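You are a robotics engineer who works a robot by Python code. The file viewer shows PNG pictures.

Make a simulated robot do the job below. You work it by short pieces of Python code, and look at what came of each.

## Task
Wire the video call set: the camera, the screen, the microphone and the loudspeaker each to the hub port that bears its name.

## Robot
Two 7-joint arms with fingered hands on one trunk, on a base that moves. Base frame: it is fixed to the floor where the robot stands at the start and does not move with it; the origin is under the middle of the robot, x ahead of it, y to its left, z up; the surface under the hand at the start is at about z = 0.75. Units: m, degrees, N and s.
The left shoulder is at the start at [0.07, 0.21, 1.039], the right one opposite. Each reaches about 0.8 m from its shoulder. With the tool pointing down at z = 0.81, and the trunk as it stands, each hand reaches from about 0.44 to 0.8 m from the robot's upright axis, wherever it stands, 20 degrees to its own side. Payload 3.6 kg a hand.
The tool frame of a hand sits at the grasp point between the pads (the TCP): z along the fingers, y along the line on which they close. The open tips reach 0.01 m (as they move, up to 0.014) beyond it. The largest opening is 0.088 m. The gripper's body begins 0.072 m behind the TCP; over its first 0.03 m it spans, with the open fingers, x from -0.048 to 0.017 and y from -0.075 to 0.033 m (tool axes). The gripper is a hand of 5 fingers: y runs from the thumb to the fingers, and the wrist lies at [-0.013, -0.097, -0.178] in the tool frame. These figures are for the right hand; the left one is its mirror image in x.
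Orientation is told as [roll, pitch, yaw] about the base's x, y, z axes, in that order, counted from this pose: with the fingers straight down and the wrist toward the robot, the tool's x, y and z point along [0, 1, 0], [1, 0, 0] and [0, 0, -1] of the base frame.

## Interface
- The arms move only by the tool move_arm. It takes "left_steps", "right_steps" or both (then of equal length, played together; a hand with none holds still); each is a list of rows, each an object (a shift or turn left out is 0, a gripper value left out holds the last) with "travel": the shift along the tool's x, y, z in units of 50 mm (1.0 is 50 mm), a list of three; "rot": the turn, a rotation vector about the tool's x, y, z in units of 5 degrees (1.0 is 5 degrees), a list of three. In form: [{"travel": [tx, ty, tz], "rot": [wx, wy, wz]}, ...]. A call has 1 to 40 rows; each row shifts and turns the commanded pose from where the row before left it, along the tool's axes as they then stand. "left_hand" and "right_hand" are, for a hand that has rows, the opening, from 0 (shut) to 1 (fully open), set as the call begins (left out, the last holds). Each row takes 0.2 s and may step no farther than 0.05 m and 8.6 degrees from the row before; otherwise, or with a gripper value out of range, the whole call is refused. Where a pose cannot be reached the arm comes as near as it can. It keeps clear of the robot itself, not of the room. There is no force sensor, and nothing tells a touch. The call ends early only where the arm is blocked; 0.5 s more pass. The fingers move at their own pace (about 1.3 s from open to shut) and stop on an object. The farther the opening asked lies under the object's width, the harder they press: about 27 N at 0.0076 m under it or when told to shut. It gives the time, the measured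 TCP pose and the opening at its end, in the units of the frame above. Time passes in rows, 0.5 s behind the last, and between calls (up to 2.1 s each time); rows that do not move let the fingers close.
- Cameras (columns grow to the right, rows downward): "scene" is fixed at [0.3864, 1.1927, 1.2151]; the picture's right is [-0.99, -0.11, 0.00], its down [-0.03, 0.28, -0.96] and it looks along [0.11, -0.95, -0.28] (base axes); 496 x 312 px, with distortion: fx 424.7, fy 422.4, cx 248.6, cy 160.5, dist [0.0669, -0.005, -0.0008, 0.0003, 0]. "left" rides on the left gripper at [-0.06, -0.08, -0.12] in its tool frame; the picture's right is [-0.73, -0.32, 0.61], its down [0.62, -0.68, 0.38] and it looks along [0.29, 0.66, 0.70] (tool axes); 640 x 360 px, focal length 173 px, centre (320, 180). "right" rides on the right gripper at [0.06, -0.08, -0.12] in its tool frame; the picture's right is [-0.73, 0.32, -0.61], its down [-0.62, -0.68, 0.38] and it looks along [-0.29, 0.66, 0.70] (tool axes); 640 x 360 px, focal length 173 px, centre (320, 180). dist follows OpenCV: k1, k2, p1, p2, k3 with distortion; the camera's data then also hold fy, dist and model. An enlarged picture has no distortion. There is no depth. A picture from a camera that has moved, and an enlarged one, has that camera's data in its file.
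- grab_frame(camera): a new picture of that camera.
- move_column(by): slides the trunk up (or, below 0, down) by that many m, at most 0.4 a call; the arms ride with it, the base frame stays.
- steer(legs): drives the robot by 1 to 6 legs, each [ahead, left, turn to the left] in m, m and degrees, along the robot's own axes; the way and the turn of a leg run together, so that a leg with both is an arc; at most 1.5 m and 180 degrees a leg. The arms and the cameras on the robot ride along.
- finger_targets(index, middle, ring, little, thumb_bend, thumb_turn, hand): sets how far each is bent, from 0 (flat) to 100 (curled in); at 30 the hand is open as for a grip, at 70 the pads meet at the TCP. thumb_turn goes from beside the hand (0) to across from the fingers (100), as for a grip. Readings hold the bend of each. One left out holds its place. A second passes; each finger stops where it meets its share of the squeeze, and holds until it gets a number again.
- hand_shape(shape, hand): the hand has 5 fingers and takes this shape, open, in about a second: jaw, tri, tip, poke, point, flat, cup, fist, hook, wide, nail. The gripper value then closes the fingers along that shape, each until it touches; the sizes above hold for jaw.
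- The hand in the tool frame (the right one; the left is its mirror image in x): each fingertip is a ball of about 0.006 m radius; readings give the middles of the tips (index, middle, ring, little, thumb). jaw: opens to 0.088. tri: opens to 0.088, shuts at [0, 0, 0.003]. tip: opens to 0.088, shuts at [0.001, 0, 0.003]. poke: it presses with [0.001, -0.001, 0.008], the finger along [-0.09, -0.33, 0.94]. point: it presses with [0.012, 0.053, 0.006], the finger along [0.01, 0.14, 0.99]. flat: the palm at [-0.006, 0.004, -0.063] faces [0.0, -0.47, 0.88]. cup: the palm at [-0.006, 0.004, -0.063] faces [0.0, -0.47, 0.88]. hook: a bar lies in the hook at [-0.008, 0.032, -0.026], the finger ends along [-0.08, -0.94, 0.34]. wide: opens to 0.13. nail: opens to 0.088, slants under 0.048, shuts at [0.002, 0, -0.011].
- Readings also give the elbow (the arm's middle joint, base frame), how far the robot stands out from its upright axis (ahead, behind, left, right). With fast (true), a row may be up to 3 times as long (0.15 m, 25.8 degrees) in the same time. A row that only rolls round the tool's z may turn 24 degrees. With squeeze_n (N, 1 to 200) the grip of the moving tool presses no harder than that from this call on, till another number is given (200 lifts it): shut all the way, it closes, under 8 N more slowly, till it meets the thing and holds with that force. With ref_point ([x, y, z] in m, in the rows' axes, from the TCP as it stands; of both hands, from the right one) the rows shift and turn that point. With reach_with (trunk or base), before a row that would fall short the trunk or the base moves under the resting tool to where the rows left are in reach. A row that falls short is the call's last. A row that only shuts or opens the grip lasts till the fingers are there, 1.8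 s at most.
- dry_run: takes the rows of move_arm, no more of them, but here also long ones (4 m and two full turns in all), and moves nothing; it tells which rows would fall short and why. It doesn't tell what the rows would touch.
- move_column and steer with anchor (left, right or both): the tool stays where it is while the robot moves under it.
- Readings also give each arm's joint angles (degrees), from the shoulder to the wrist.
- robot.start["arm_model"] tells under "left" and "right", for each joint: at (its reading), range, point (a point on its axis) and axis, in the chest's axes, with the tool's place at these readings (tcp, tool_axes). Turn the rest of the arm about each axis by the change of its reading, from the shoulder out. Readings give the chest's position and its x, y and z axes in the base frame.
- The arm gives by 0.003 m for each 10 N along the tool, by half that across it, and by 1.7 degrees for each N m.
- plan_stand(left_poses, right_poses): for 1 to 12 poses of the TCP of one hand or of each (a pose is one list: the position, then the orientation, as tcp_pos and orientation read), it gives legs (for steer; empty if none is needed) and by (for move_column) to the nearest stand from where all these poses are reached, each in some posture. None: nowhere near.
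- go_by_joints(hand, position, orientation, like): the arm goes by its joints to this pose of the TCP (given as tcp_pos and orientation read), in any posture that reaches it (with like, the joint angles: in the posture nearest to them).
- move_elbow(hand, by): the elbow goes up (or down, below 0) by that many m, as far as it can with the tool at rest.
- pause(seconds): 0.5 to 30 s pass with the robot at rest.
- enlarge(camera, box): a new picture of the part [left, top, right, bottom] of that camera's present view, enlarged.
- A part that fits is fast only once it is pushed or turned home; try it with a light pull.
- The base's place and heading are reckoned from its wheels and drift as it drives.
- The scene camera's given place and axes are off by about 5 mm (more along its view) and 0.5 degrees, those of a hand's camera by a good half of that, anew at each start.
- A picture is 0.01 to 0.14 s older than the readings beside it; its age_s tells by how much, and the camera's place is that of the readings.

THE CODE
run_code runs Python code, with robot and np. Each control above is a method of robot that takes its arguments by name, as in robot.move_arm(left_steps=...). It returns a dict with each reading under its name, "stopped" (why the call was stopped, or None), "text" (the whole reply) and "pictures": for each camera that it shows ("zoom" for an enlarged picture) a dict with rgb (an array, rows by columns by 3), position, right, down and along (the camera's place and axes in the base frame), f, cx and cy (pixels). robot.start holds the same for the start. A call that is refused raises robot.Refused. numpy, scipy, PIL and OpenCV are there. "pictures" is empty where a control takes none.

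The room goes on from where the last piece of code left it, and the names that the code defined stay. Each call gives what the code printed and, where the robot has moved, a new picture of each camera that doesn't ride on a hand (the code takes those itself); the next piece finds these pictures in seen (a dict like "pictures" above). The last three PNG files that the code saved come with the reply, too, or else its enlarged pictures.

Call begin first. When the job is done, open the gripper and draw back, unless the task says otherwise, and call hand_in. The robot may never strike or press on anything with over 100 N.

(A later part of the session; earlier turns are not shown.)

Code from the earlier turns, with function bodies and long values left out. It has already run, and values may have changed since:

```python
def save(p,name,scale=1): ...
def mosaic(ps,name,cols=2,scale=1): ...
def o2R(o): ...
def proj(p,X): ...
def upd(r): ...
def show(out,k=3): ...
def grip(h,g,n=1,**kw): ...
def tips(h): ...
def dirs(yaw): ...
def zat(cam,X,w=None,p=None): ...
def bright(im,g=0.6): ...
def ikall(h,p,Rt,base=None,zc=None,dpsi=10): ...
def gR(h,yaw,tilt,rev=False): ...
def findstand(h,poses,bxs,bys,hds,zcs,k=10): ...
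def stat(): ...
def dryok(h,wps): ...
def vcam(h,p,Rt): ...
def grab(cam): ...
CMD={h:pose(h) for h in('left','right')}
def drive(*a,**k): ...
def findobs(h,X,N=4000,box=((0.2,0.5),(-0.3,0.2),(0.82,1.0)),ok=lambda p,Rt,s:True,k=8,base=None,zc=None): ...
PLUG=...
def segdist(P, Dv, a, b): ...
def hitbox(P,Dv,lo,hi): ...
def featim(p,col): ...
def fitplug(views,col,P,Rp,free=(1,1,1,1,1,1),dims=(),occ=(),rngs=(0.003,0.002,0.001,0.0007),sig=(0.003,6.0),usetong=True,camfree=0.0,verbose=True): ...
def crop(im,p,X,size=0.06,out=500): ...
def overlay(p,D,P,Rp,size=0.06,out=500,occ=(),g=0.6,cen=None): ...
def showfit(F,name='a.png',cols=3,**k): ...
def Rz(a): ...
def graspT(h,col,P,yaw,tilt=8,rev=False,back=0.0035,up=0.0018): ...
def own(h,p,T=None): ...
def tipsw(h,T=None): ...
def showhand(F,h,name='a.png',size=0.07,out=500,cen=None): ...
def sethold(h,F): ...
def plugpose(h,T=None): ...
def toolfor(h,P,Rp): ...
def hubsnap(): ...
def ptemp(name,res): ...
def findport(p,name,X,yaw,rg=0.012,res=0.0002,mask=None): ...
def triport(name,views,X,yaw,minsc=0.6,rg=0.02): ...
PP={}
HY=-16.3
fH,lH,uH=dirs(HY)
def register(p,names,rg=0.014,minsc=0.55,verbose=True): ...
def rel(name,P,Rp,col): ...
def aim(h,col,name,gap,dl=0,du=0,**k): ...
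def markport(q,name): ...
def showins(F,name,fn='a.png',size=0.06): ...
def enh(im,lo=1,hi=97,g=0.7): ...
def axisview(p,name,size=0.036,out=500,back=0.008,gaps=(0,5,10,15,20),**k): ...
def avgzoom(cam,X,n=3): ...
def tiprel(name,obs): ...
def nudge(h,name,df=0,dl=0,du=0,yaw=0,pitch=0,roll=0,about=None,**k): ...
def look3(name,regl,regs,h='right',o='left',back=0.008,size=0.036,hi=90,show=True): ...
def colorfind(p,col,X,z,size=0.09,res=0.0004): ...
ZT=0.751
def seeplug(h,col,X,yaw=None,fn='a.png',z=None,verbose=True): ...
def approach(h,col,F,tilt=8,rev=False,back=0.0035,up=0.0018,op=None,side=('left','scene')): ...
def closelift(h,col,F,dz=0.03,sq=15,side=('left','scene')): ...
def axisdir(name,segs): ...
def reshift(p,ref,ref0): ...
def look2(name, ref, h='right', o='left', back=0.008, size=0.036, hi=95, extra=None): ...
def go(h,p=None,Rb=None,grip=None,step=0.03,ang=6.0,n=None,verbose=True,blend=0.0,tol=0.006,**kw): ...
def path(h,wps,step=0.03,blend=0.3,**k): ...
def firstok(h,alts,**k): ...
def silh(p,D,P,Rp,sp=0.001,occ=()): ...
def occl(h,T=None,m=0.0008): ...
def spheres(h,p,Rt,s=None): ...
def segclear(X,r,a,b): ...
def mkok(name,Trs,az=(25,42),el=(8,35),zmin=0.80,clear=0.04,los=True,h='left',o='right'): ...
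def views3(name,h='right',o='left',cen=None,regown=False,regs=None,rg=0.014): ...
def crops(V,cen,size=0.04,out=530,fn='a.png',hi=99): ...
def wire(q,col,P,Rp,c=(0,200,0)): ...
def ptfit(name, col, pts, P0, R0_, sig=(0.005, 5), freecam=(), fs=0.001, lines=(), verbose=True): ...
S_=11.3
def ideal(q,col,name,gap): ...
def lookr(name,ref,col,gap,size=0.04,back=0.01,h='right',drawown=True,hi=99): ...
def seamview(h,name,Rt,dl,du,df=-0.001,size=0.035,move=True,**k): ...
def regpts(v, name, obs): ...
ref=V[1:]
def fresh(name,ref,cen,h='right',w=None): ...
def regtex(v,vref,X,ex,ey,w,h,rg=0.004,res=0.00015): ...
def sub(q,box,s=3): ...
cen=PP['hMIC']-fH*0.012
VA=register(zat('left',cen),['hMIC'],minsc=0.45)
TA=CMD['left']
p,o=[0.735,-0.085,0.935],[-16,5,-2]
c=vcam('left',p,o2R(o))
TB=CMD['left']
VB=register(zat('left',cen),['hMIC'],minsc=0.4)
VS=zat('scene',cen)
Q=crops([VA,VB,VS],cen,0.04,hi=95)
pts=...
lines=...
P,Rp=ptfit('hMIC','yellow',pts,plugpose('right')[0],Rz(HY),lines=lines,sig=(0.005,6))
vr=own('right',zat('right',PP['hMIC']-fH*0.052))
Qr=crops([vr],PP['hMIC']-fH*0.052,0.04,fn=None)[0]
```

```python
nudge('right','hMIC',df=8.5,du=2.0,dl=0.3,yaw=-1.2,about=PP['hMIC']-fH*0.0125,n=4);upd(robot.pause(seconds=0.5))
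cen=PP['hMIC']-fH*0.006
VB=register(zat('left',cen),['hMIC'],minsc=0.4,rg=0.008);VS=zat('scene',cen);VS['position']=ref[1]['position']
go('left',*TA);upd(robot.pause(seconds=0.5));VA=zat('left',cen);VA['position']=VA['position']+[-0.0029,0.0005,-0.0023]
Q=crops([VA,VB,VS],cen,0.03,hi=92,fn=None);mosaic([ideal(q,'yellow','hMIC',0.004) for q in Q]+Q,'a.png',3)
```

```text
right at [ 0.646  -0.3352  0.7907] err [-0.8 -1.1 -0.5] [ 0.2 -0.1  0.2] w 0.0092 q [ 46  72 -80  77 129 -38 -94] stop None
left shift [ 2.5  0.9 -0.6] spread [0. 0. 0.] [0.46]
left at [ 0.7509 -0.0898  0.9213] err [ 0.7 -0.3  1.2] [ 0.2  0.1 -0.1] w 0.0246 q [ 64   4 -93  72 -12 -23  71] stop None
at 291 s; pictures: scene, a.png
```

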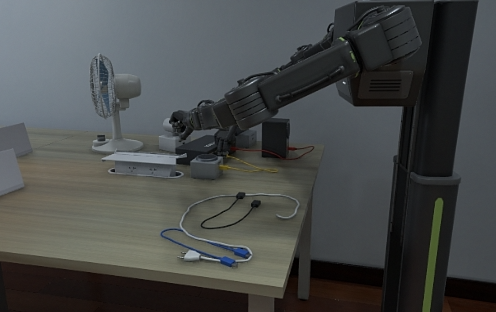

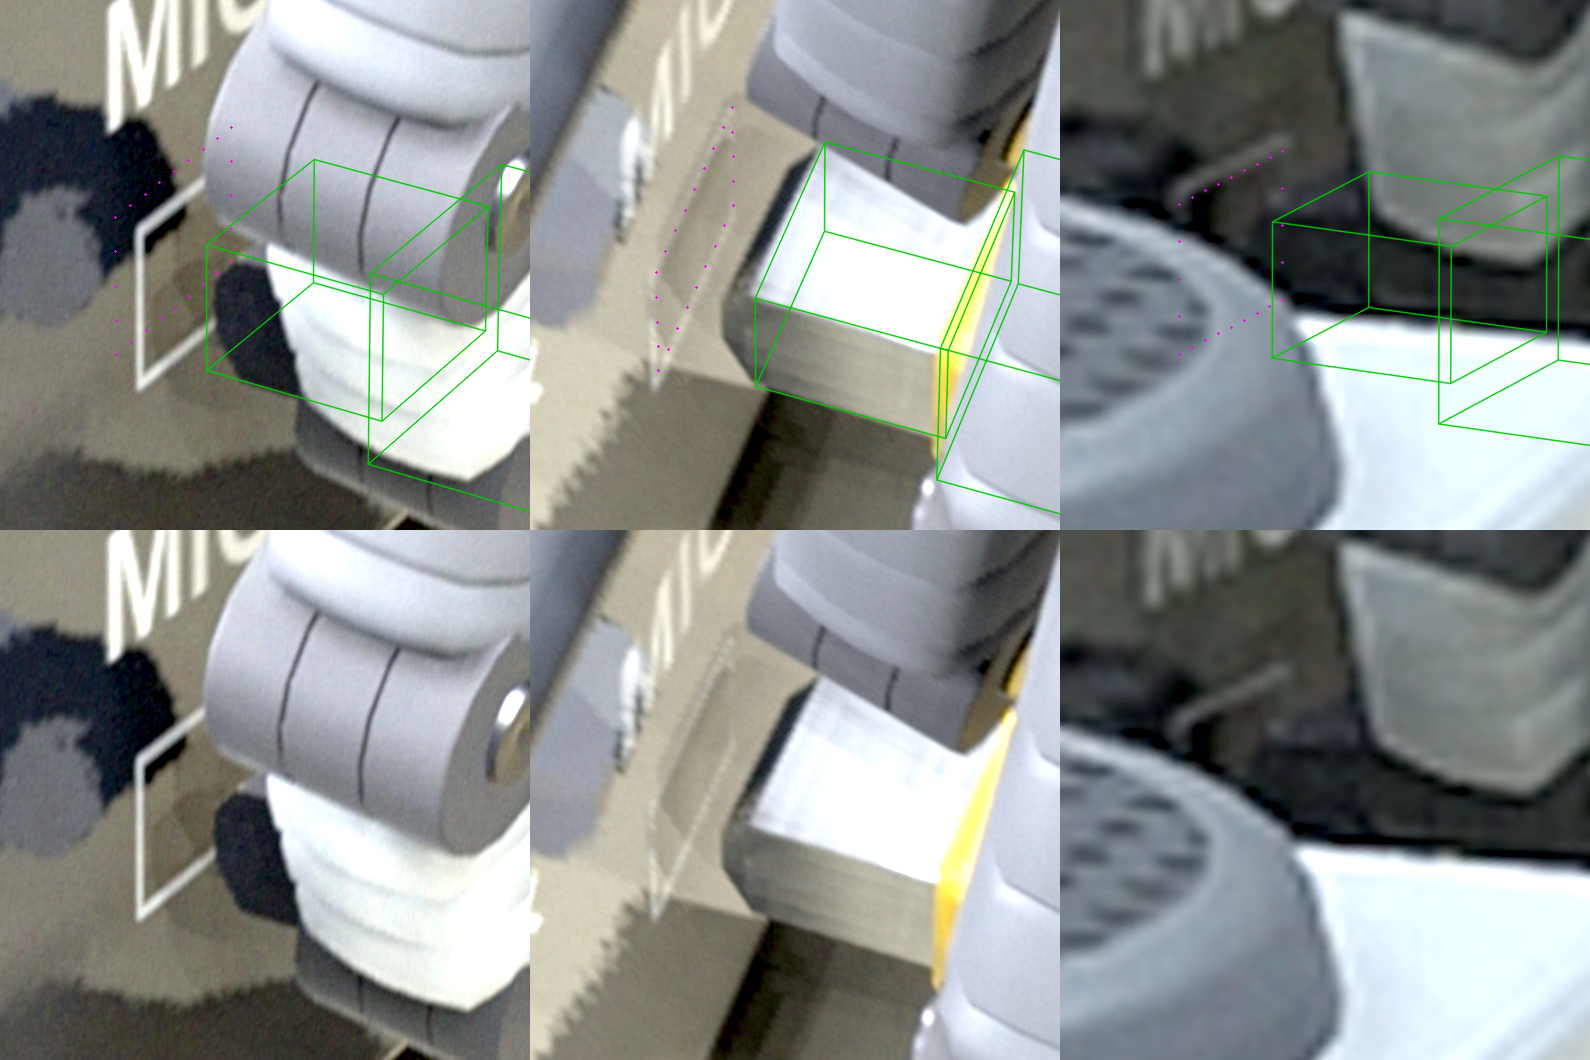

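```python
go('left',*TB);upd(robot.pause(seconds=0.5))
nudge('right','hMIC',df=1.5,du=-0.5,dl=-0.4,n=2);upd(robot.pause(seconds=0.5))
z=zat('left',cen);VB=register(z,['hMIC'],minsc=0.35,rg=0.006) or z;Q0=crops([VB],cen,0.03,hi=92,fn=None)[0]
refB=[VB,ref[1]]
nudge('right','hMIC',df=6,n=5,tol=0.02);upd(robot.pause(seconds=0.5))
V,Q=lookr('hMIC',refB,'yellow',-0.0035,size=0.03,back=0.006,hi=92);tips('right')
mosaic([ideal(Q0,'yellow','hMIC',0.0025),ideal(Q[1],'yellow','hMIC',-0.0035),ideal(Q[2],'yellow','hMIC',-0.0035)],'a.png',3)
```

```text
left at [ 0.7334 -0.0855  0.9348] err [-1.8 -0.2  0. ] [-0.3 -0.2  0. ] w 0.0246 q [ 74  -7 -86  61  49 -60  74] stop None
right at [ 0.647  -0.3351  0.7906] err [-1.1 -0.2 -0.1] [0.3 0.  0.1] w 0.009 q [ 46  72 -80  76 129 -38 -94] stop None
register failed left [0.3]
right at [ 0.6536 -0.337   0.7896] err [-0.2 -0.4 -1.1] [0.3 0.  0.1] w 0.0091 q [ 47  71 -79  74 129 -39 -95] stop None
right tri w 0.0091 bend [66.0, 65.0, 100.0, 100.0, 67.0, 100.0] tips [[0.0085, 0.0113, 0.0024], [-0.0075, 0.0112, 0.0026], [-0.0213, -0.0045, -0.0553], [-0.0311, -0.0049, -0.0585], [0.0007, -0.0106, 0.0028]]
at 298 s; pictures: scene, a.png
```

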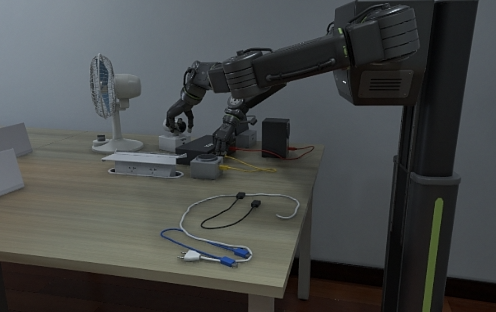

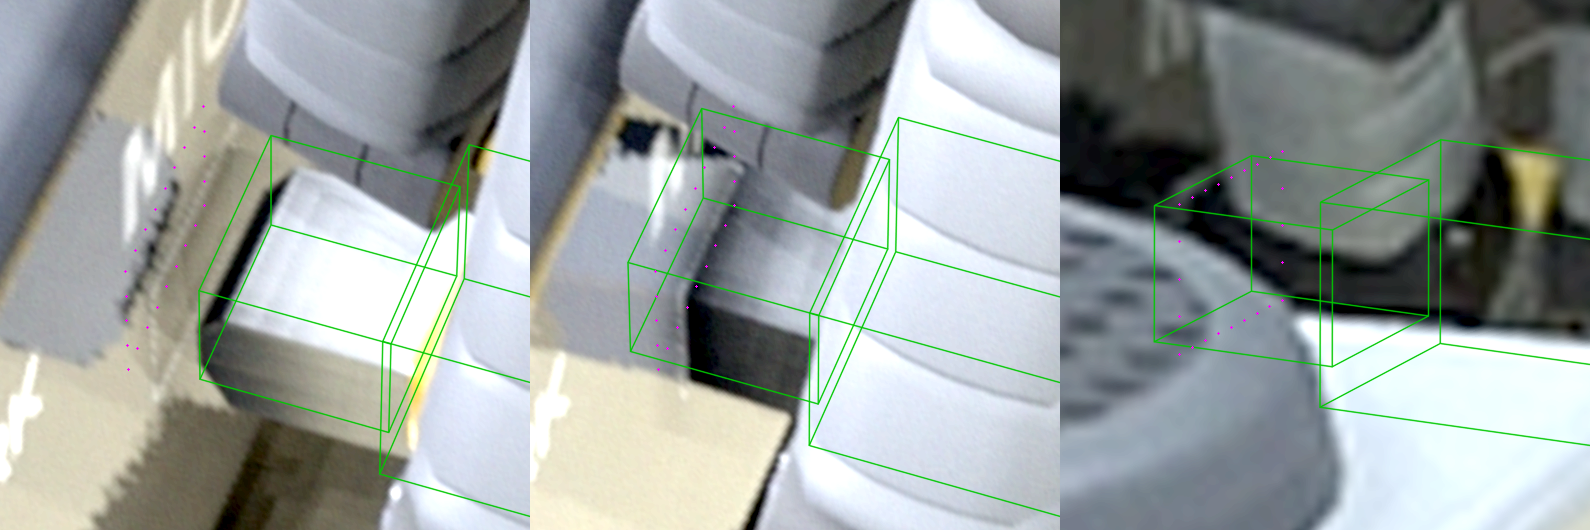

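```python
regpts(VB,'hMIC',[(Q0,155,397,(6.9,-4.9)),(Q0,155,295,(6.9,4.9))])
nudge('right','hMIC',df=10,n=8,tol=0.02);upd(robot.pause(seconds=0.5))
V,Q=lookr('hMIC',refB,'yellow',-0.013,size=0.06,back=0.015,hi=98,drawown=False);tips('right')
```

```text
shift [ 1.83 -0.74  0.7 ] [0.14 0.26 0.23]
right at [ 0.6604 -0.3375  0.7916] err [-3.   1.9  0.9] [ 0.2 -0.1  0.3] w 0.009 q [ 47  70 -79  72 129 -41 -95] stop None
right tri w 0.009 bend [66.0, 65.0, 100.0, 100.0, 67.0, 100.0] tips [[0.0085, 0.0113, 0.0024], [-0.0075, 0.0112, 0.0026], [-0.0213, -0.0045, -0.0553], [-0.0311, -0.0049, -0.0585], [0.0007, -0.0111, 0.0022]]
at 300 s; pictures: scene, a.png
```

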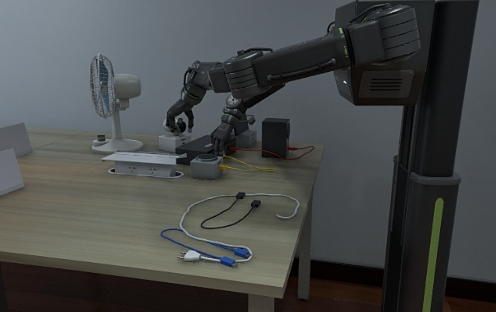

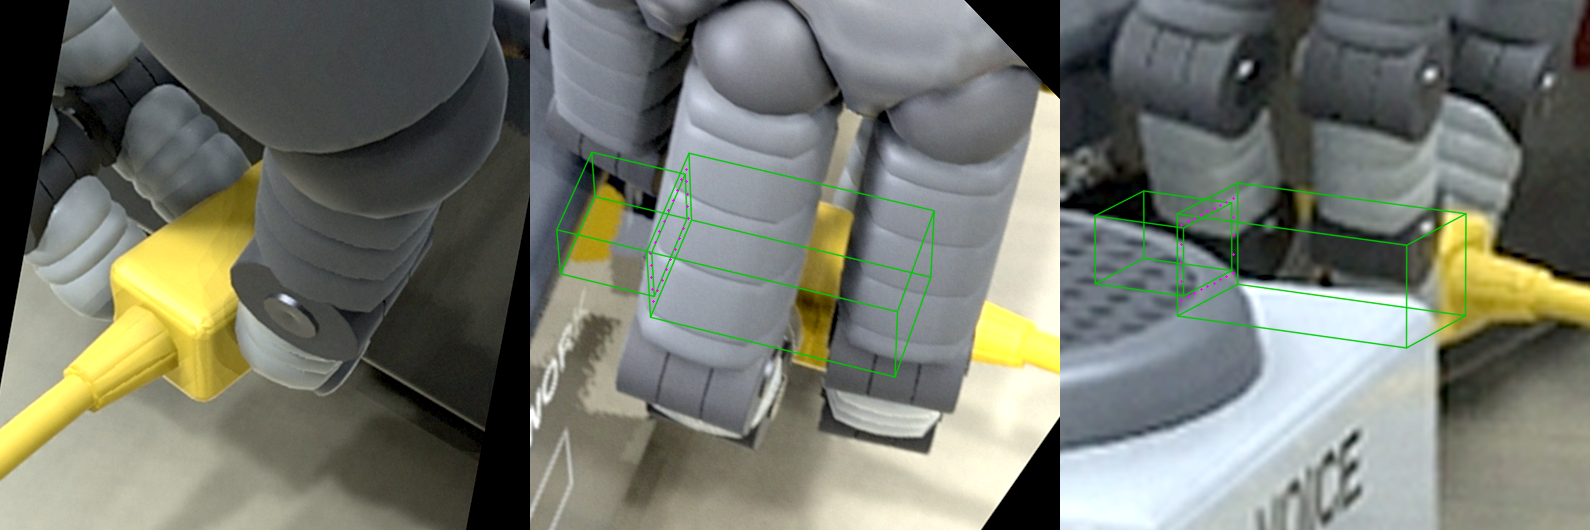

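```python
nudge('right','hMIC',df=5,n=5,tol=0.02);upd(robot.pause(seconds=0.5))
V,Q=lookr('hMIC',refB,'yellow',-0.013,size=0.06,back=0.015,hi=98,drawown=False);tips('right')
```

```text
right at [ 0.6642 -0.3391  0.7895] err [-4.   1.7 -1.2] [0.3 0.  0.4] w 0.009 q [ 47  69 -78  70 129 -42 -96] stop None
right tri w 0.009 bend [66.0, 65.0, 100.0, 100.0, 67.0, 100.0] tips [[0.0085, 0.0113, 0.0024], [-0.0069, 0.0109, 0.0028], [-0.0213, -0.0045, -0.0553], [-0.0311, -0.0049, -0.0585], [-0.0003, -0.0112, 0.0028]]
at 302 s; pictures: scene, a.png
```

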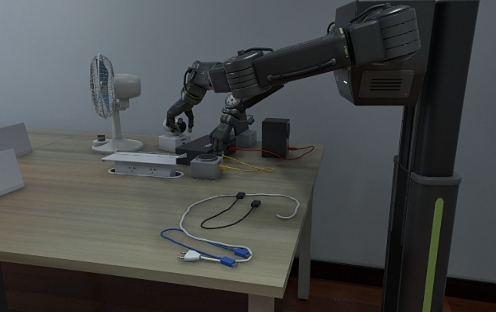

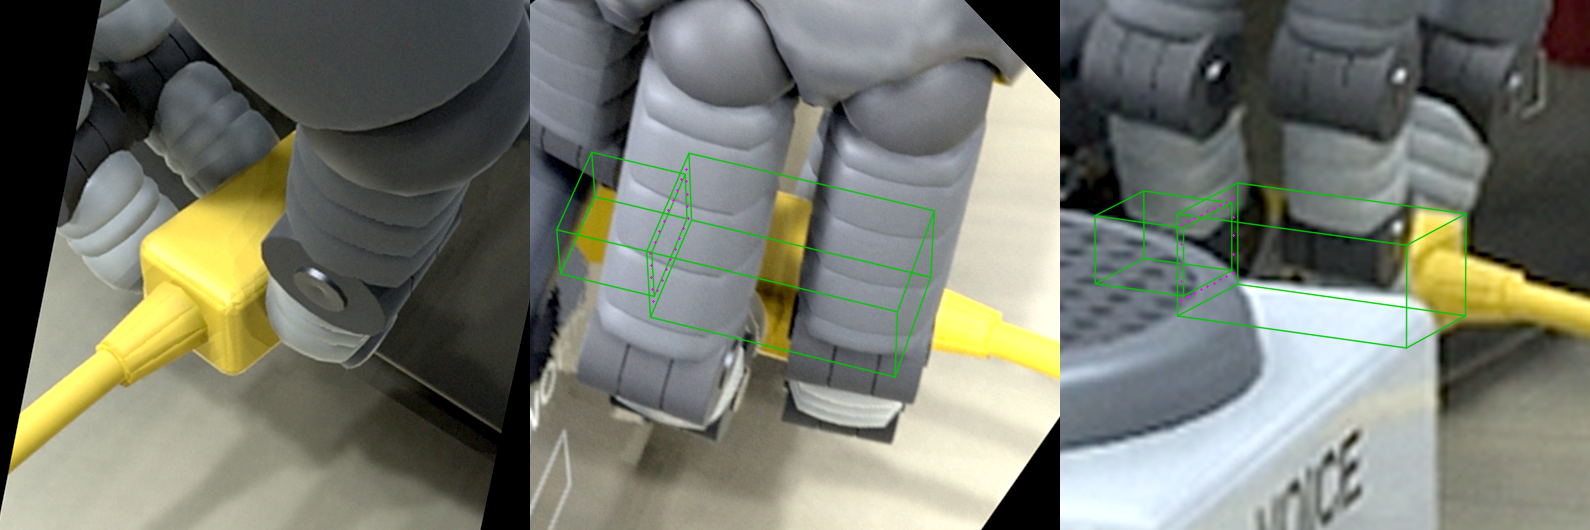

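```python
Q0=Q
nudge('right','hMIC',df=2.5,n=3,tol=0.02);upd(robot.pause(seconds=0.5))
V,Q1=lookr('hMIC',refB,'yellow',-0.013,size=0.06,back=0.015,hi=98,drawown=False)
nudge('right','hMIC',df=-7.5,n=5,tol=0.02);upd(robot.pause(seconds=0.5))
V,Q2=lookr('hMIC',refB,'yellow',-0.013,size=0.06,back=0.015,hi=98,drawown=False)
mosaic([ideal(q[k],'yellow','hMIC',-0.013) for k in(1,2) for q in(Q0,Q1,Q2)],'a.png',3,0.8)
```

```text
right at [ 0.6658 -0.3407  0.7898] err [-4.8  0.8 -0.9] [0.3 0.4 0.4] w 0.0082 q [ 48  68 -78  69 129 -42 -96] stop None
right at [ 0.665  -0.3409  0.79  ] err [ 1.6 -1.5 -0.7] [ 0.2  0.1 -0.1] w 0.0081 q [ 47  69 -78  71 129 -41 -95] stop None
at 305 s; pictures: scene, a.png
```

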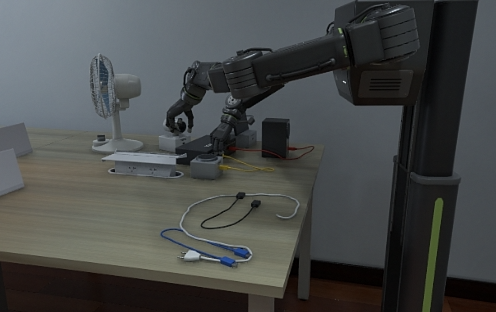

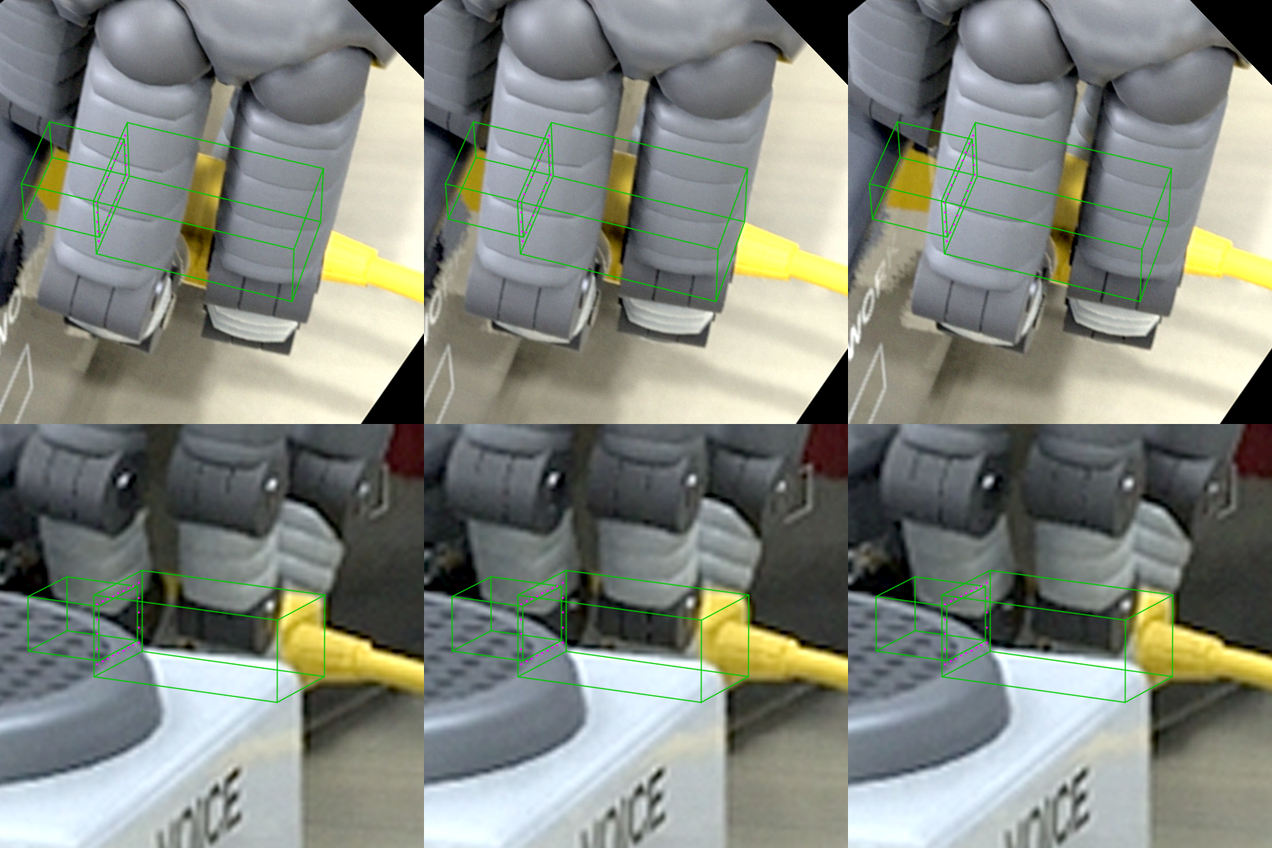

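```python
nudge('right','hMIC',df=1.5,n=2,tol=0.02)
grip('right',0.27);grip('right',0.27,2)
nudge('right','hMIC',df=-3,du=16,n=3);nudge('right','hMIC',df=0,du=60,n=4)
V,Q=lookr('hMIC',refB,'yellow',-0.013,size=0.06,back=0.015,hi=98,drawown=False)
q=seamview('right','hMIC',CMD['right'][1],-0.075,0.215)
mosaic([q,Q[1],Q[2]],'a.png',3)
```

```text
right at [ 0.665  -0.341   0.7897] err [ 0.1 -1.2 -1. ] [ 0.1 -0.  -0.1] w 0.0083 q [ 47  69 -78  71 129 -41 -96] stop None
right at [ 0.6609 -0.3395  0.8048] err [-1.1 -0.5 -1.9] [ 0.2  0.1 -0. ] w 0.0255 q [ 48  72 -78  74 127 -41 -93] stop None
right at [ 0.6616 -0.3396  0.8651] err [-0.4 -0.6 -1.6] [ 0.1 -0.  -0. ] w 0.0255 q [ 53  78 -76  83 122 -46 -84] stop None
right at [ 0.7643 -0.3744  0.8858] err [ 0.2 -0.3 -0.2] [ 0.3  0.1 -0. ] w 0.0255 q [ 66  56 -76  41 124 -65 -96] stop None
at 313 s; pictures: scene, a.png
```

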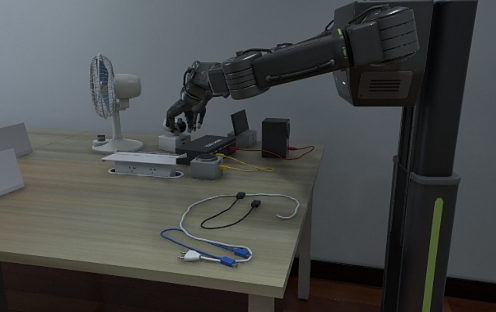

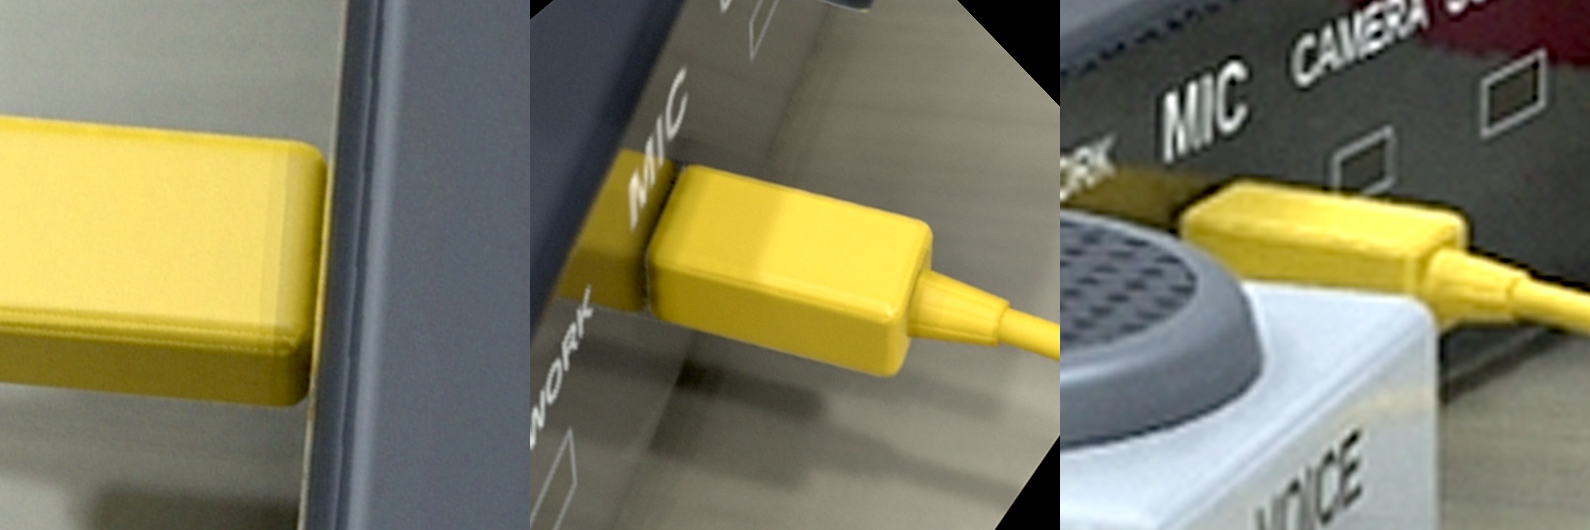

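```python
firstok('right',[[([0.68,-0.33,0.97],CMD['right'][1])]])
firstok('left',[[([0.66,0.15,1.02],[0,0,0]),([0.58,0.38,1.08],[0,-5,5])],[([0.66,0.15,1.02],[0,-15,0]),([0.6,0.38,1.08],[0,-15,5])]])
Xp=np.array([0.573,-0.625,0.7845])
ps=[([0.54,-0.005,0.762],gR('right',-95,10,True)),([0.56,-0.3,0.88],gR('right',-85,10,True)),([0.54,-0.62,0.88],gR('right',-50,10,True)),(Xp-fH*0.045+[0,0,0.005],gR('right',-16,10,True)),(Xp-fH*0.018+[0,0,0.005],gR('right',-16,10,True))]
res=findstand('right',ps,(0.0,0.08,0.15),(-0.25,-0.15,-0.05),(-15,-5,5,15),(1.15,1.22,1.3),k=8)
print();res2=findstand('right',ps[2:],(0.0,0.08,0.15,0.2),(-0.3,-0.22,-0.15),(-15,-5,5,15),(1.15,1.22,1.3),k=8)
for b in (res[0],res2[0]):
  for p,Rt in ps: show([s for s in ikall('right',p,Rt,b[1:4],b[4]) if s['q'][5]<0 and s['q'][2]<0 and s['q'][1]>0],1)
```

```text
right at [ 0.6796 -0.3299  0.9693] err [-0.4  0.1 -0.7] [-0.2 -0.1 -0.1] w 0.0255 q [ 68  81 -76  88 115 -58 -70] stop None
left at [0.6581 0.1485 1.0191] err [-1.9 -1.5 -0.9] [-0.2 -0.1  0.1] w 0.0246 q [ 103   32 -107  114   58  -70   87] stop None
left at [0.5797 0.3795 1.0791] err [-0.3 -0.5 -0.9] [ 0.  -0.3 -0. ] w 0.0246 q [ 113   82 -108  134   61  -66   58] stop None
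(1, 0.08, -0.05, 15, 1.15, [5, 9, 31, 9, 1])
(1, 0.0, -0.15, 15, 1.15, [1, 15, 38, 21, 16])

(28, 0.2, -0.15, -5, 1.22, [36, 30, 28])
(27, 0.2, -0.15, -5, 1.3, [37, 30, 27])
(27, 0.2, -0.15, -15, 1.3, [51, 28, 27])
(27, 0.2, -0.15, -15, 1.22, [41, 29, 27])
(27, 0.15, -0.22, -15, 1.3, [27, 29, 33])
(27, 0.08, -0.22, -5, 1.3, [27, 33, 28])
(26, 0.15, -0.15, -5, 1.3, [54, 27, 26])
(25, 0.2, -0.15, -15, 1.15, [32, 28, 25])
[  95.    6. -138.  104.   54.  -73.  132.] e 0.000 0.0 marg 8 elb [ 0.5  -0.17  1.16]
[-15.  87.  -5. 135.  35. -68.  64.] e 0.000 0.0 marg 9 elb [ 0.3  -0.53  1.12]
[  86.  109. -106.   75.  133.  -50.  -83.] e 0.000 0.0 marg 31 elb [ 0.2  -0.54  1.15]
[ -19.   81.  -11.   44.  147.  -73. -128.] e 0.000 0.0 marg 8 elb [ 0.29 -0.52  1.09]
[  34.   77.  -71.   27.  156.  -79. -133.] e 0.000 0.0 marg 2 elb [ 0.33 -0.5   1.08]
[ 101.   24. -143.  136.   26.  -75.  121.] e 0.000 0.0 marg 4 elb [ 0.53 -0.5   1.26]
[ 30.  98. -68. 108. 122. -19. -67.] e 0.000 0.0 marg 36 elb [ 0.22 -0.67  1.24]
[   2.   77.  -36.   84.  126.  -48. -111.] e 0.000 0.0 marg 33 elb [ 0.25 -0.66  1.14]
[  17.   75.  -49.   78.  127.  -51. -111.] e 0.000 0.0 marg 30 elb [ 0.27 -0.66  1.13]
at 320 s; pictures: scene
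```

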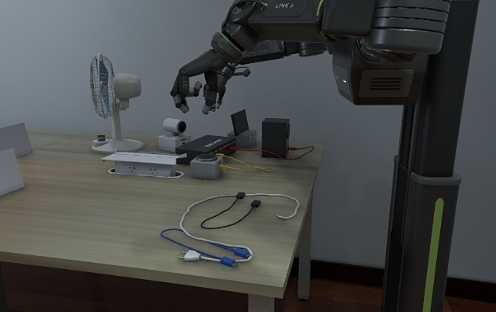

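```python
pk=[([0.54,-0.005,0.762],gR('right',-95,10,True)),([0.54,-0.05,0.83],gR('right',-95,10,True)),([0.55,-0.15,0.90],gR('right',-80,10,True))]
res=findstand('right',pk,(-0.05,0.0,0.05,0.1,0.15),(0.05,0.12,0.2),(-15,-5,5,15),(1.22,1.3),k=12)
for b in ((0,0.149,0.049,5.3,1.215),res[0]):
  for p,Rt in pk: show([s for s in ikall('right',p,Rt,b[1:4],b[4]) if s['q'][5]<0 and s['q'][2]<0 and s['q'][1]>0],1)
  print()
```

```text
(34, -0.05, 0.2, -5, 1.3, [37, 34, 47])
(33, -0.05, 0.2, 15, 1.3, [35, 33, 47])
(32, 0.0, 0.2, -15, 1.3, [32, 32, 46])
(32, -0.05, 0.2, 5, 1.3, [38, 32, 47])
(30, -0.05, 0.2, -15, 1.22, [31, 30, 42])
(29, 0.0, 0.2, -5, 1.3, [35, 29, 45])
(29, -0.05, 0.12, 5, 1.3, [33, 29, 40])
(27, 0.05, 0.2, -15, 1.3, [30, 27, 42])
(27, 0.0, 0.2, 5, 1.3, [31, 27, 45])
(27, -0.05, 0.2, -5, 1.22, [30, 27, 41])
(27, -0.05, 0.12, 15, 1.3, [29, 27, 40])
(26, 0.0, 0.2, 15, 1.3, [29, 26, 45])
[  83.    8. -143.  111.   35.  -78.  138.] e 0.000 0.0 marg 3 elb [ 0.54 -0.15  1.16]
[  98.   14. -147.  126.   36.  -77.  141.] e 0.000 0.0 marg 0 elb [ 0.54 -0.18  1.23]
[  77.   69. -112.  141.   20.  -74.   81.] e 0.000 0.0 marg 3 elb [ 0.39 -0.42  1.18]

[ 52.  14. -95.  45.  23. -40.  69.] e 0.000 0.0 marg 37 elb [ 0.23 -0.08  1.11]
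[  63.   28. -103.   66.   30.  -46.   71.] e 0.000 0.0 marg 35 elb [ 0.24 -0.16  1.17]
[  70.   44. -101.   70.   52.  -32.   34.] e 0.000 0.0 marg 46 elb [ 0.21 -0.23  1.22]
at 320 s; pictures: none, as the robot has not moved
```

```python
upd(robot.move_column(by=0.05));drive(0.02,0.15,-5);stat()
pK=np.array([0.54,-0.005,0.762]);RK=gR('right',-95,10,True)
rest=[(pK+[0,-0.04,0.07],RK),(pK,RK),(pK+[0,0,0.05],RK),([0.55,-0.15,0.92],gR('right',-80,10,True))]
print(dryok('right',[([0.54,-0.1,0.95],gR('right',-70,10,True))]+rest))
```

```text
base [0.022, 0.1479, -5.3] stop None
left [0.5044, 0.396, 1.1297] [0.1, -5.3, -5.5] q [116.6, 81.9, -111.3, 133.7, 61.0, -65.8, 58.3] elb [0.2048, 0.6488, 1.2922] w 0.0246
right [0.475, -0.3207, 1.0202] [-9.7, 1.7, 58.8] q [71.8, 80.5, -80.7, 87.7, 116.7, -56.8, -71.3] elb [0.1218, -0.3691, 1.2459] w 0.0255
base [0.022, 0.1479, -5.3] chest [0.0244, 0.1499, 1.2684] t 324.1
every row is in reach
at 324 s; pictures: scene
```

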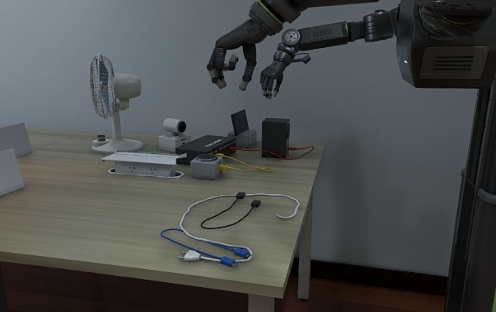

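```python
go('right',[0.54,-0.1,0.95],gR('right',-70,10,True),blend=0.5);upd(robot.pause(seconds=0.5))
C=np.array([0.54,-0.005,0.7565]);v1=own('right',zat('right',C))
go('right',*rest[0],blend=0.4);upd(robot.pause(seconds=0.5))
v2=own('right',zat('right',C));v3=zat('scene',C);v4=own('left',zat('left',C))
c,yw=colorfind(v2,'black',C,0.7565)[0];print(c,yw)
F=fitplug([v2,v1,v3,v4],'black',c+dirs(yw)[0]*0.0145,Rz(yw),free=(1,1,0,0,0,1),dims=('W','H'),usetong=False,camfree=0.004,rngs=(0.008,0.005,0.003,0.002,0.001,0.0007),occ=occl('right'))
showfit(F,cols=2,size=0.065)
```

```text
right at [ 0.5409 -0.0987  0.9488] err [ 0.9  1.3 -1.2] [-0.3 -0.1 -0.2] w 0.0255 q [ 66  54 -86 109  41 -55  39] stop None
right at [ 0.5383 -0.044   0.8326] err [-1.7  1.   0.6] [-0.   0.  -0.1] w 0.0255 q [ 52  35 -86  94  17 -69  72] stop None
[ 0.5419 -0.0037  0.7565] -99.03489816523683
black P [ 0.5395 -0.0199  0.7565] ypr [-100.2    0.     0. ] n [74 21 77 76] med 0.07 {'W': np.float64(0.0198), 'H': np.float64(0.0118)} [ 0.   0.   1.2  0.5  3.1 -4.9 15.4 -6.9]
at 330 s; pictures: scene, a.png
```

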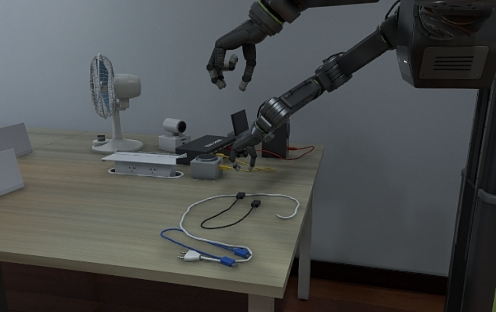

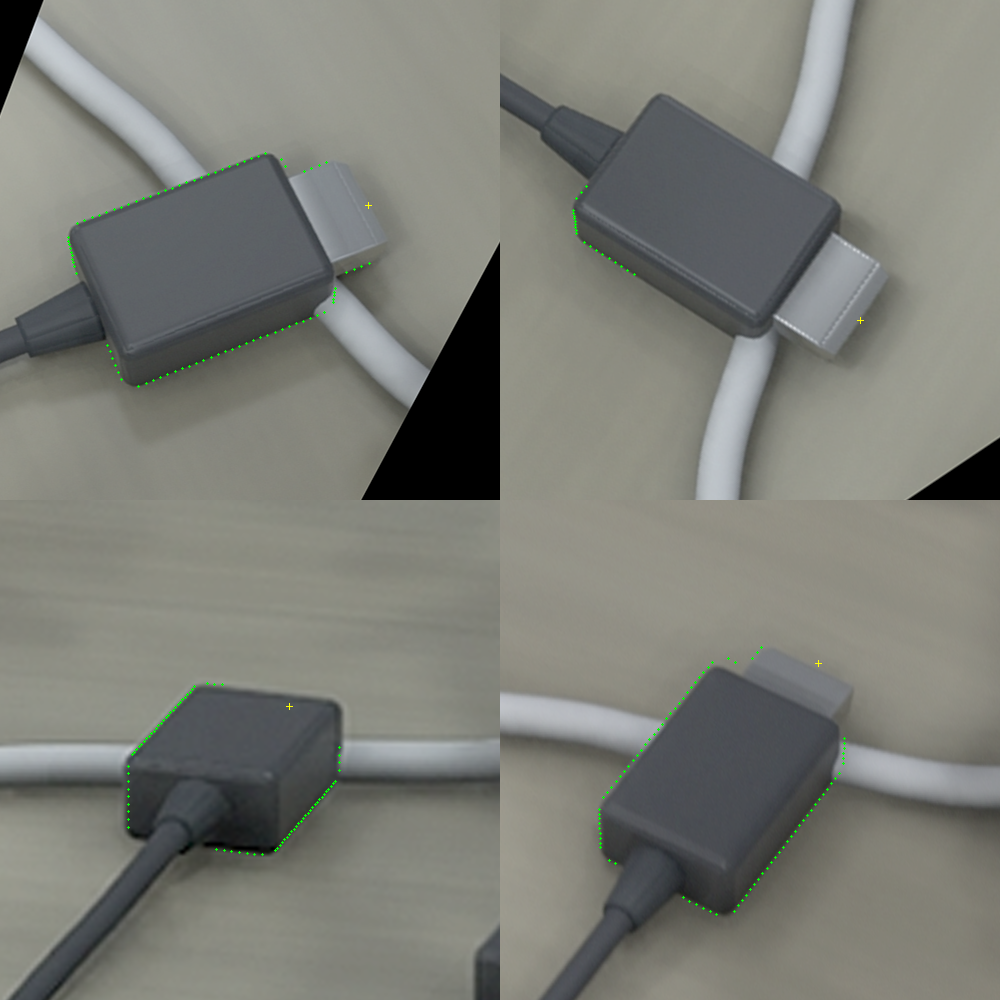

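```python
PLUG['black'].update(L=0.029,W=0.020,H=0.012,Lt=0.010)
_seeplug=seeplug
def seeplug(h,col,X,yaw=None,fn='a.png',z=None,verbose=True):
    F=_seeplug(h,col,X,yaw,fn,ZT+PLUG[col]['H']/2-0.003,verbose);F['P']=F['P']+[0,0,0.003];F['C']=F['C']+[0,0,0.003];return F
def approach(h,col,F,tilt=8,rev=False,back=0.0035,up=0.0018,op=None,side=('left','scene')):
    op=op or (PLUG[col]['W']+0.0095)/0.088
    for dz in(0.02,0.006):
        pg,Rg=graspT(h,col,F['P'],F['yaw'],tilt,rev,back,up)
        go(h,pg+[0,0,dz],Rg,grip=op,step=0.012 if dz>0.01 else 0.006,blend=0.25 if dz>0.01 else 0);
        F=seeplug(h,col,F['C'],F['yaw'],fn=None)
    pg,Rg=graspT(h,col,F['P'],F['yaw'],tilt,rev,back,up);go(h,pg,Rg,step=0.003)
    F=seeplug(h,col,F['C'],F['yaw'],fn=None);pg2,_=graspT(h,col,F['P'],F['yaw'],tilt,rev,back,up);print('left over',np.round((pg2-pg)*1000,1))
    ims=[overlay(F['views'][0],F['D'],F['P']-[0,0,0.003],F['R'],0.07,500,F['occ'])]
    for c in side:
        v=zat(c,F['C']);ims.append(crop(bright(v['rgb']),v,F['C'],0.08,500))
    mosaic(ims,'a.png',3);tips(h);return F
F=seeplug('right','black',c,-100.2,fn=None)
F=approach('right','black',F,tilt=10,rev=True,back=0.0035,up=0.0016)
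```

```text
black P [ 0.5408 -0.02    0.754 ] ypr [-99.8   0.    0. ] n [73] med 0.07 {} 
right at [ 0.5443 -0.0018  0.782 ] err [ 0.4 -0.1  0.4] [-0.  -0.2  0.1] w 0.0297 q [ 48  23 -87  80  12 -68  78] stop None
black P [ 0.5412 -0.0183  0.754 ] ypr [-99.9   0.    0. ] n [63] med 0.06 {} 
right at [ 0.5446 -0.0004  0.7684] err [ 0.2 -0.3  0.8] [0.  0.1 0.3] w 0.0297 q [ 47  22 -87  77  12 -66  78] stop None
black P [ 0.5396 -0.0177  0.754 ] ypr [-101.2    0.     0. ] n [54] med 0.11 {} 
right at [0.5418 0.0004 0.7621] err [-1.4 -0.1  0.5] [-0.3  0.3 -0. ] w 0.0297 q [ 46  21 -87  75  11 -67  80] stop None
black P [ 0.5406 -0.0182  0.754 ] ypr [-100.9    0.     0. ] n [53] med 0.14 {} 
left over [ 0.9 -0.5  0. ]
right tri w 0.0297 bend [57.0, 57.0, 95.0, 97.0, 56.0, 100.0] tips [[0.0077, 0.0205, 0.0031], [-0.0072, 0.0214, 0.003], [-0.0208, -0.0068, -0.0469], [-0.0291, -0.0056, -0.0521], [0.0004, -0.0212, 0.0022]]
at 334 s; pictures: scene, a.png
```

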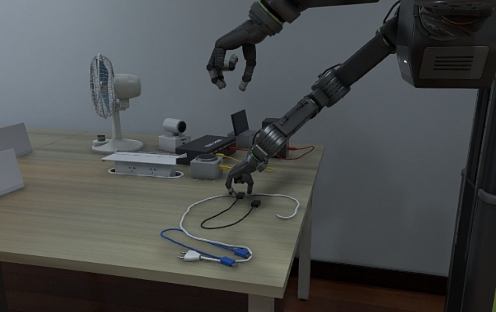

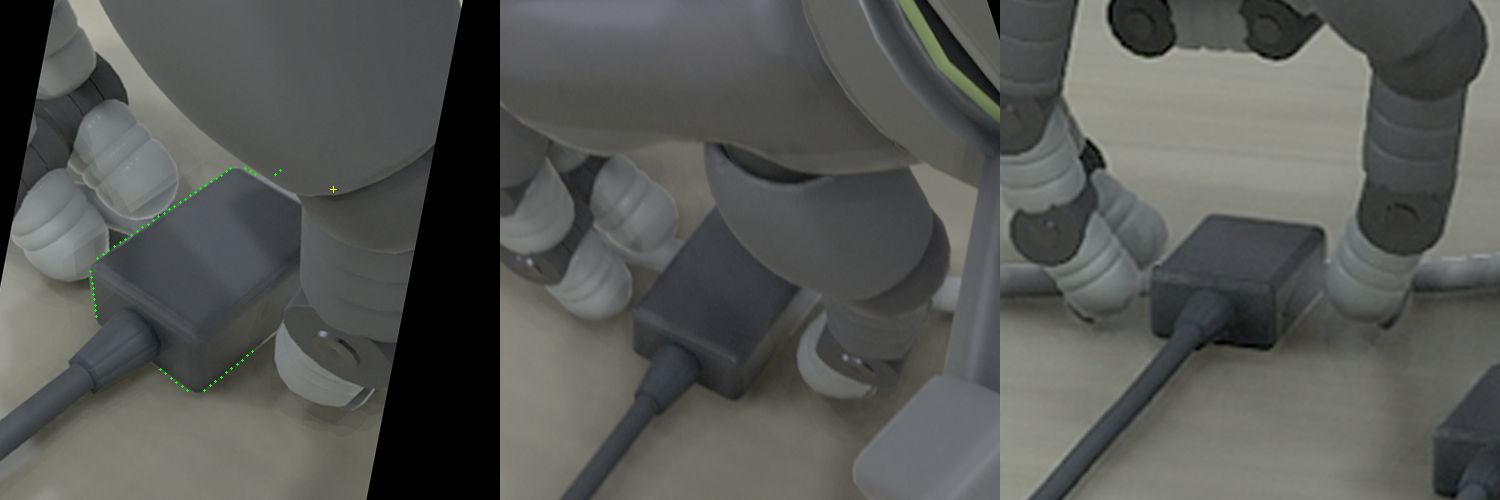

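```python
p0,Ra=CMD['right'];go('right',p0+[0.0006,0,-0.0008],n=2);p0,Ra=CMD['right']
grip('right',0.0,squeeze_n=15);grip('right',0.0,2)
sethold('right',dict(P=F['P']+[0,0,0.0008],R=F['R']))
go('right',p0+[0,0,0.04],Ra,step=0.008);tips('right')
path('right',[([0.55,-0.08,0.90],gR('right',-90,10,True)),([0.56,-0.20,0.95],gR('right',-80,10,True))],step=0.02)
save(zat('scene',[0.55,-0.05,0.82],200),'a.png',2);stat()
```

```text
right at [ 0.5419 -0.0005  0.7612] err [-1.9 -1.   0.4] [-0.3  0.2 -0. ] w 0.0297 q [ 46  21 -87  75  11 -67  79] stop None
hold [-0.0181  0.0005  0.0062]
right at [ 0.5424 -0.0014  0.8022] err [-1.4 -1.9  1.4] [-0.3  0.2 -0. ] w 0.0159 q [ 48  24 -85  83  13 -73  77] stop None
right tri w 0.0159 bend [64.0, 64.0, 100.0, 100.0, 61.0, 100.0] tips [[0.0077, 0.0133, 0.003], [-0.0072, 0.0132, 0.0032], [-0.0214, -0.0035, -0.0543], [-0.0313, -0.0042, -0.0593], [-0.0003, -0.0145, 0.0015]]
right at [ 0.5505 -0.0804  0.8999] err [ 0.5 -0.4 -0.1] [-0.   0.1  0.2] w 0.0159 q [ 58  44 -83 102  27 -67  61] stop None
right at [ 0.5601 -0.2016  0.9499] err [ 0.1 -1.6 -0.1] [-0.   0.1 -0. ] w 0.0152 q [ 64  61 -82  99  46 -50  34] stop None
left [0.5054, 0.3959, 1.1292] [0.0, -5.2, -5.4] q [116.4, 81.9, -111.5, 133.8, 60.6, -65.6, 58.5] elb [0.2049, 0.649, 1.2921] w 0.0246
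right [0.5601, -0.2016, 0.9499] [-10.0, 0.1, 10.0] q [64.1, 60.7, -81.5, 98.9, 46.5, -49.6, 33.5] elb [0.2101, -0.3336, 1.1973] w 0.0152
base [0.022, 0.1479, -5.3] chest [0.0255, 0.1495, 1.2699] t 342.5
at 342 s; pictures: scene, a.png
```

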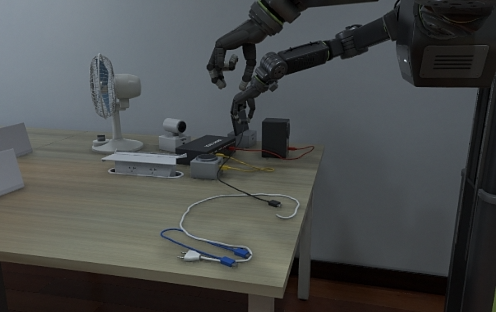

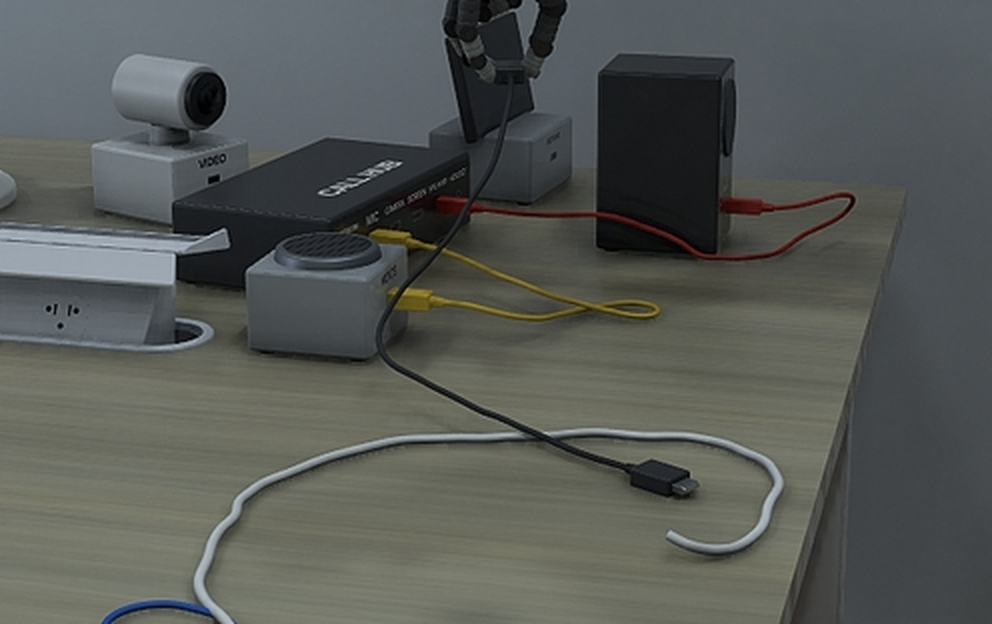

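```python
path('right',[([0.555,-0.30,0.92],gR('right',-75,10,True))],step=0.015)
drive(0.11,0.0,-5,anchor='right');stat()
path('right',[([0.555,-0.44,0.89],gR('right',-70,10,True))],step=0.015)
drive(0.18,-0.11,-5,anchor='right');stat()
save(zat('scene',[0.55,-0.25,0.82],160),'a.png',2);save(grab('right'),'r.png',2)
```

```text
right at [ 0.5555 -0.3017  0.92  ] err [ 0.5 -1.7  0. ] [ 0.1 -0.1  0. ] w 0.0153 q [ 62  66 -83  84  68 -33   4] stop None
base [0.111, 0.0001, -5.4] stop None
left [0.5941, 0.2437, 1.1299] [0.1, -5.2, -5.5] q [116.7, 81.9, -111.3, 133.7, 61.1, -65.8, 58.3] elb [0.2937, 0.4959, 1.2892] w 0.0246
right [0.5542, -0.3042, 0.9196] [-10.0, 0.0, 14.9] q [54.6, 68.5, -83.0, 119.3, 30.4, -51.0, 46.8] elb [0.2542, -0.5018, 1.1913] w 0.0153
base [0.1109, 0.0002, -5.4] chest [0.1133, 0.0002, 1.2677] t 349.5
right at [ 0.5562 -0.4406  0.8898] err [ 1.2 -0.6 -0.2] [ 0.1  0.  -0. ] w 0.0149 q [ 56  78 -87 100  57 -25  12] stop None
base [0.1789, -0.1127, -5.4] stop None
left [0.6623, 0.1356, 1.1292] [0.1, -5.4, -5.7] q [116.6, 81.8, -111.3, 133.6, 61.1, -65.8, 58.3] elb [0.3626, 0.3888, 1.2894] w 0.0246
right [0.5545, -0.4398, 0.89] [-10.0, 0.1, 19.9] q [43.4, 79.1, -82.7, 124.8, 20.7, -39.9, 48.1] elb [0.2643, -0.6273, 1.2069] w 0.0149
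base [0.1789, -0.1126, -5.4] chest [0.1809, -0.1098, 1.2671] t 356.0
at 356 s; pictures: scene, a.png, r.png
```

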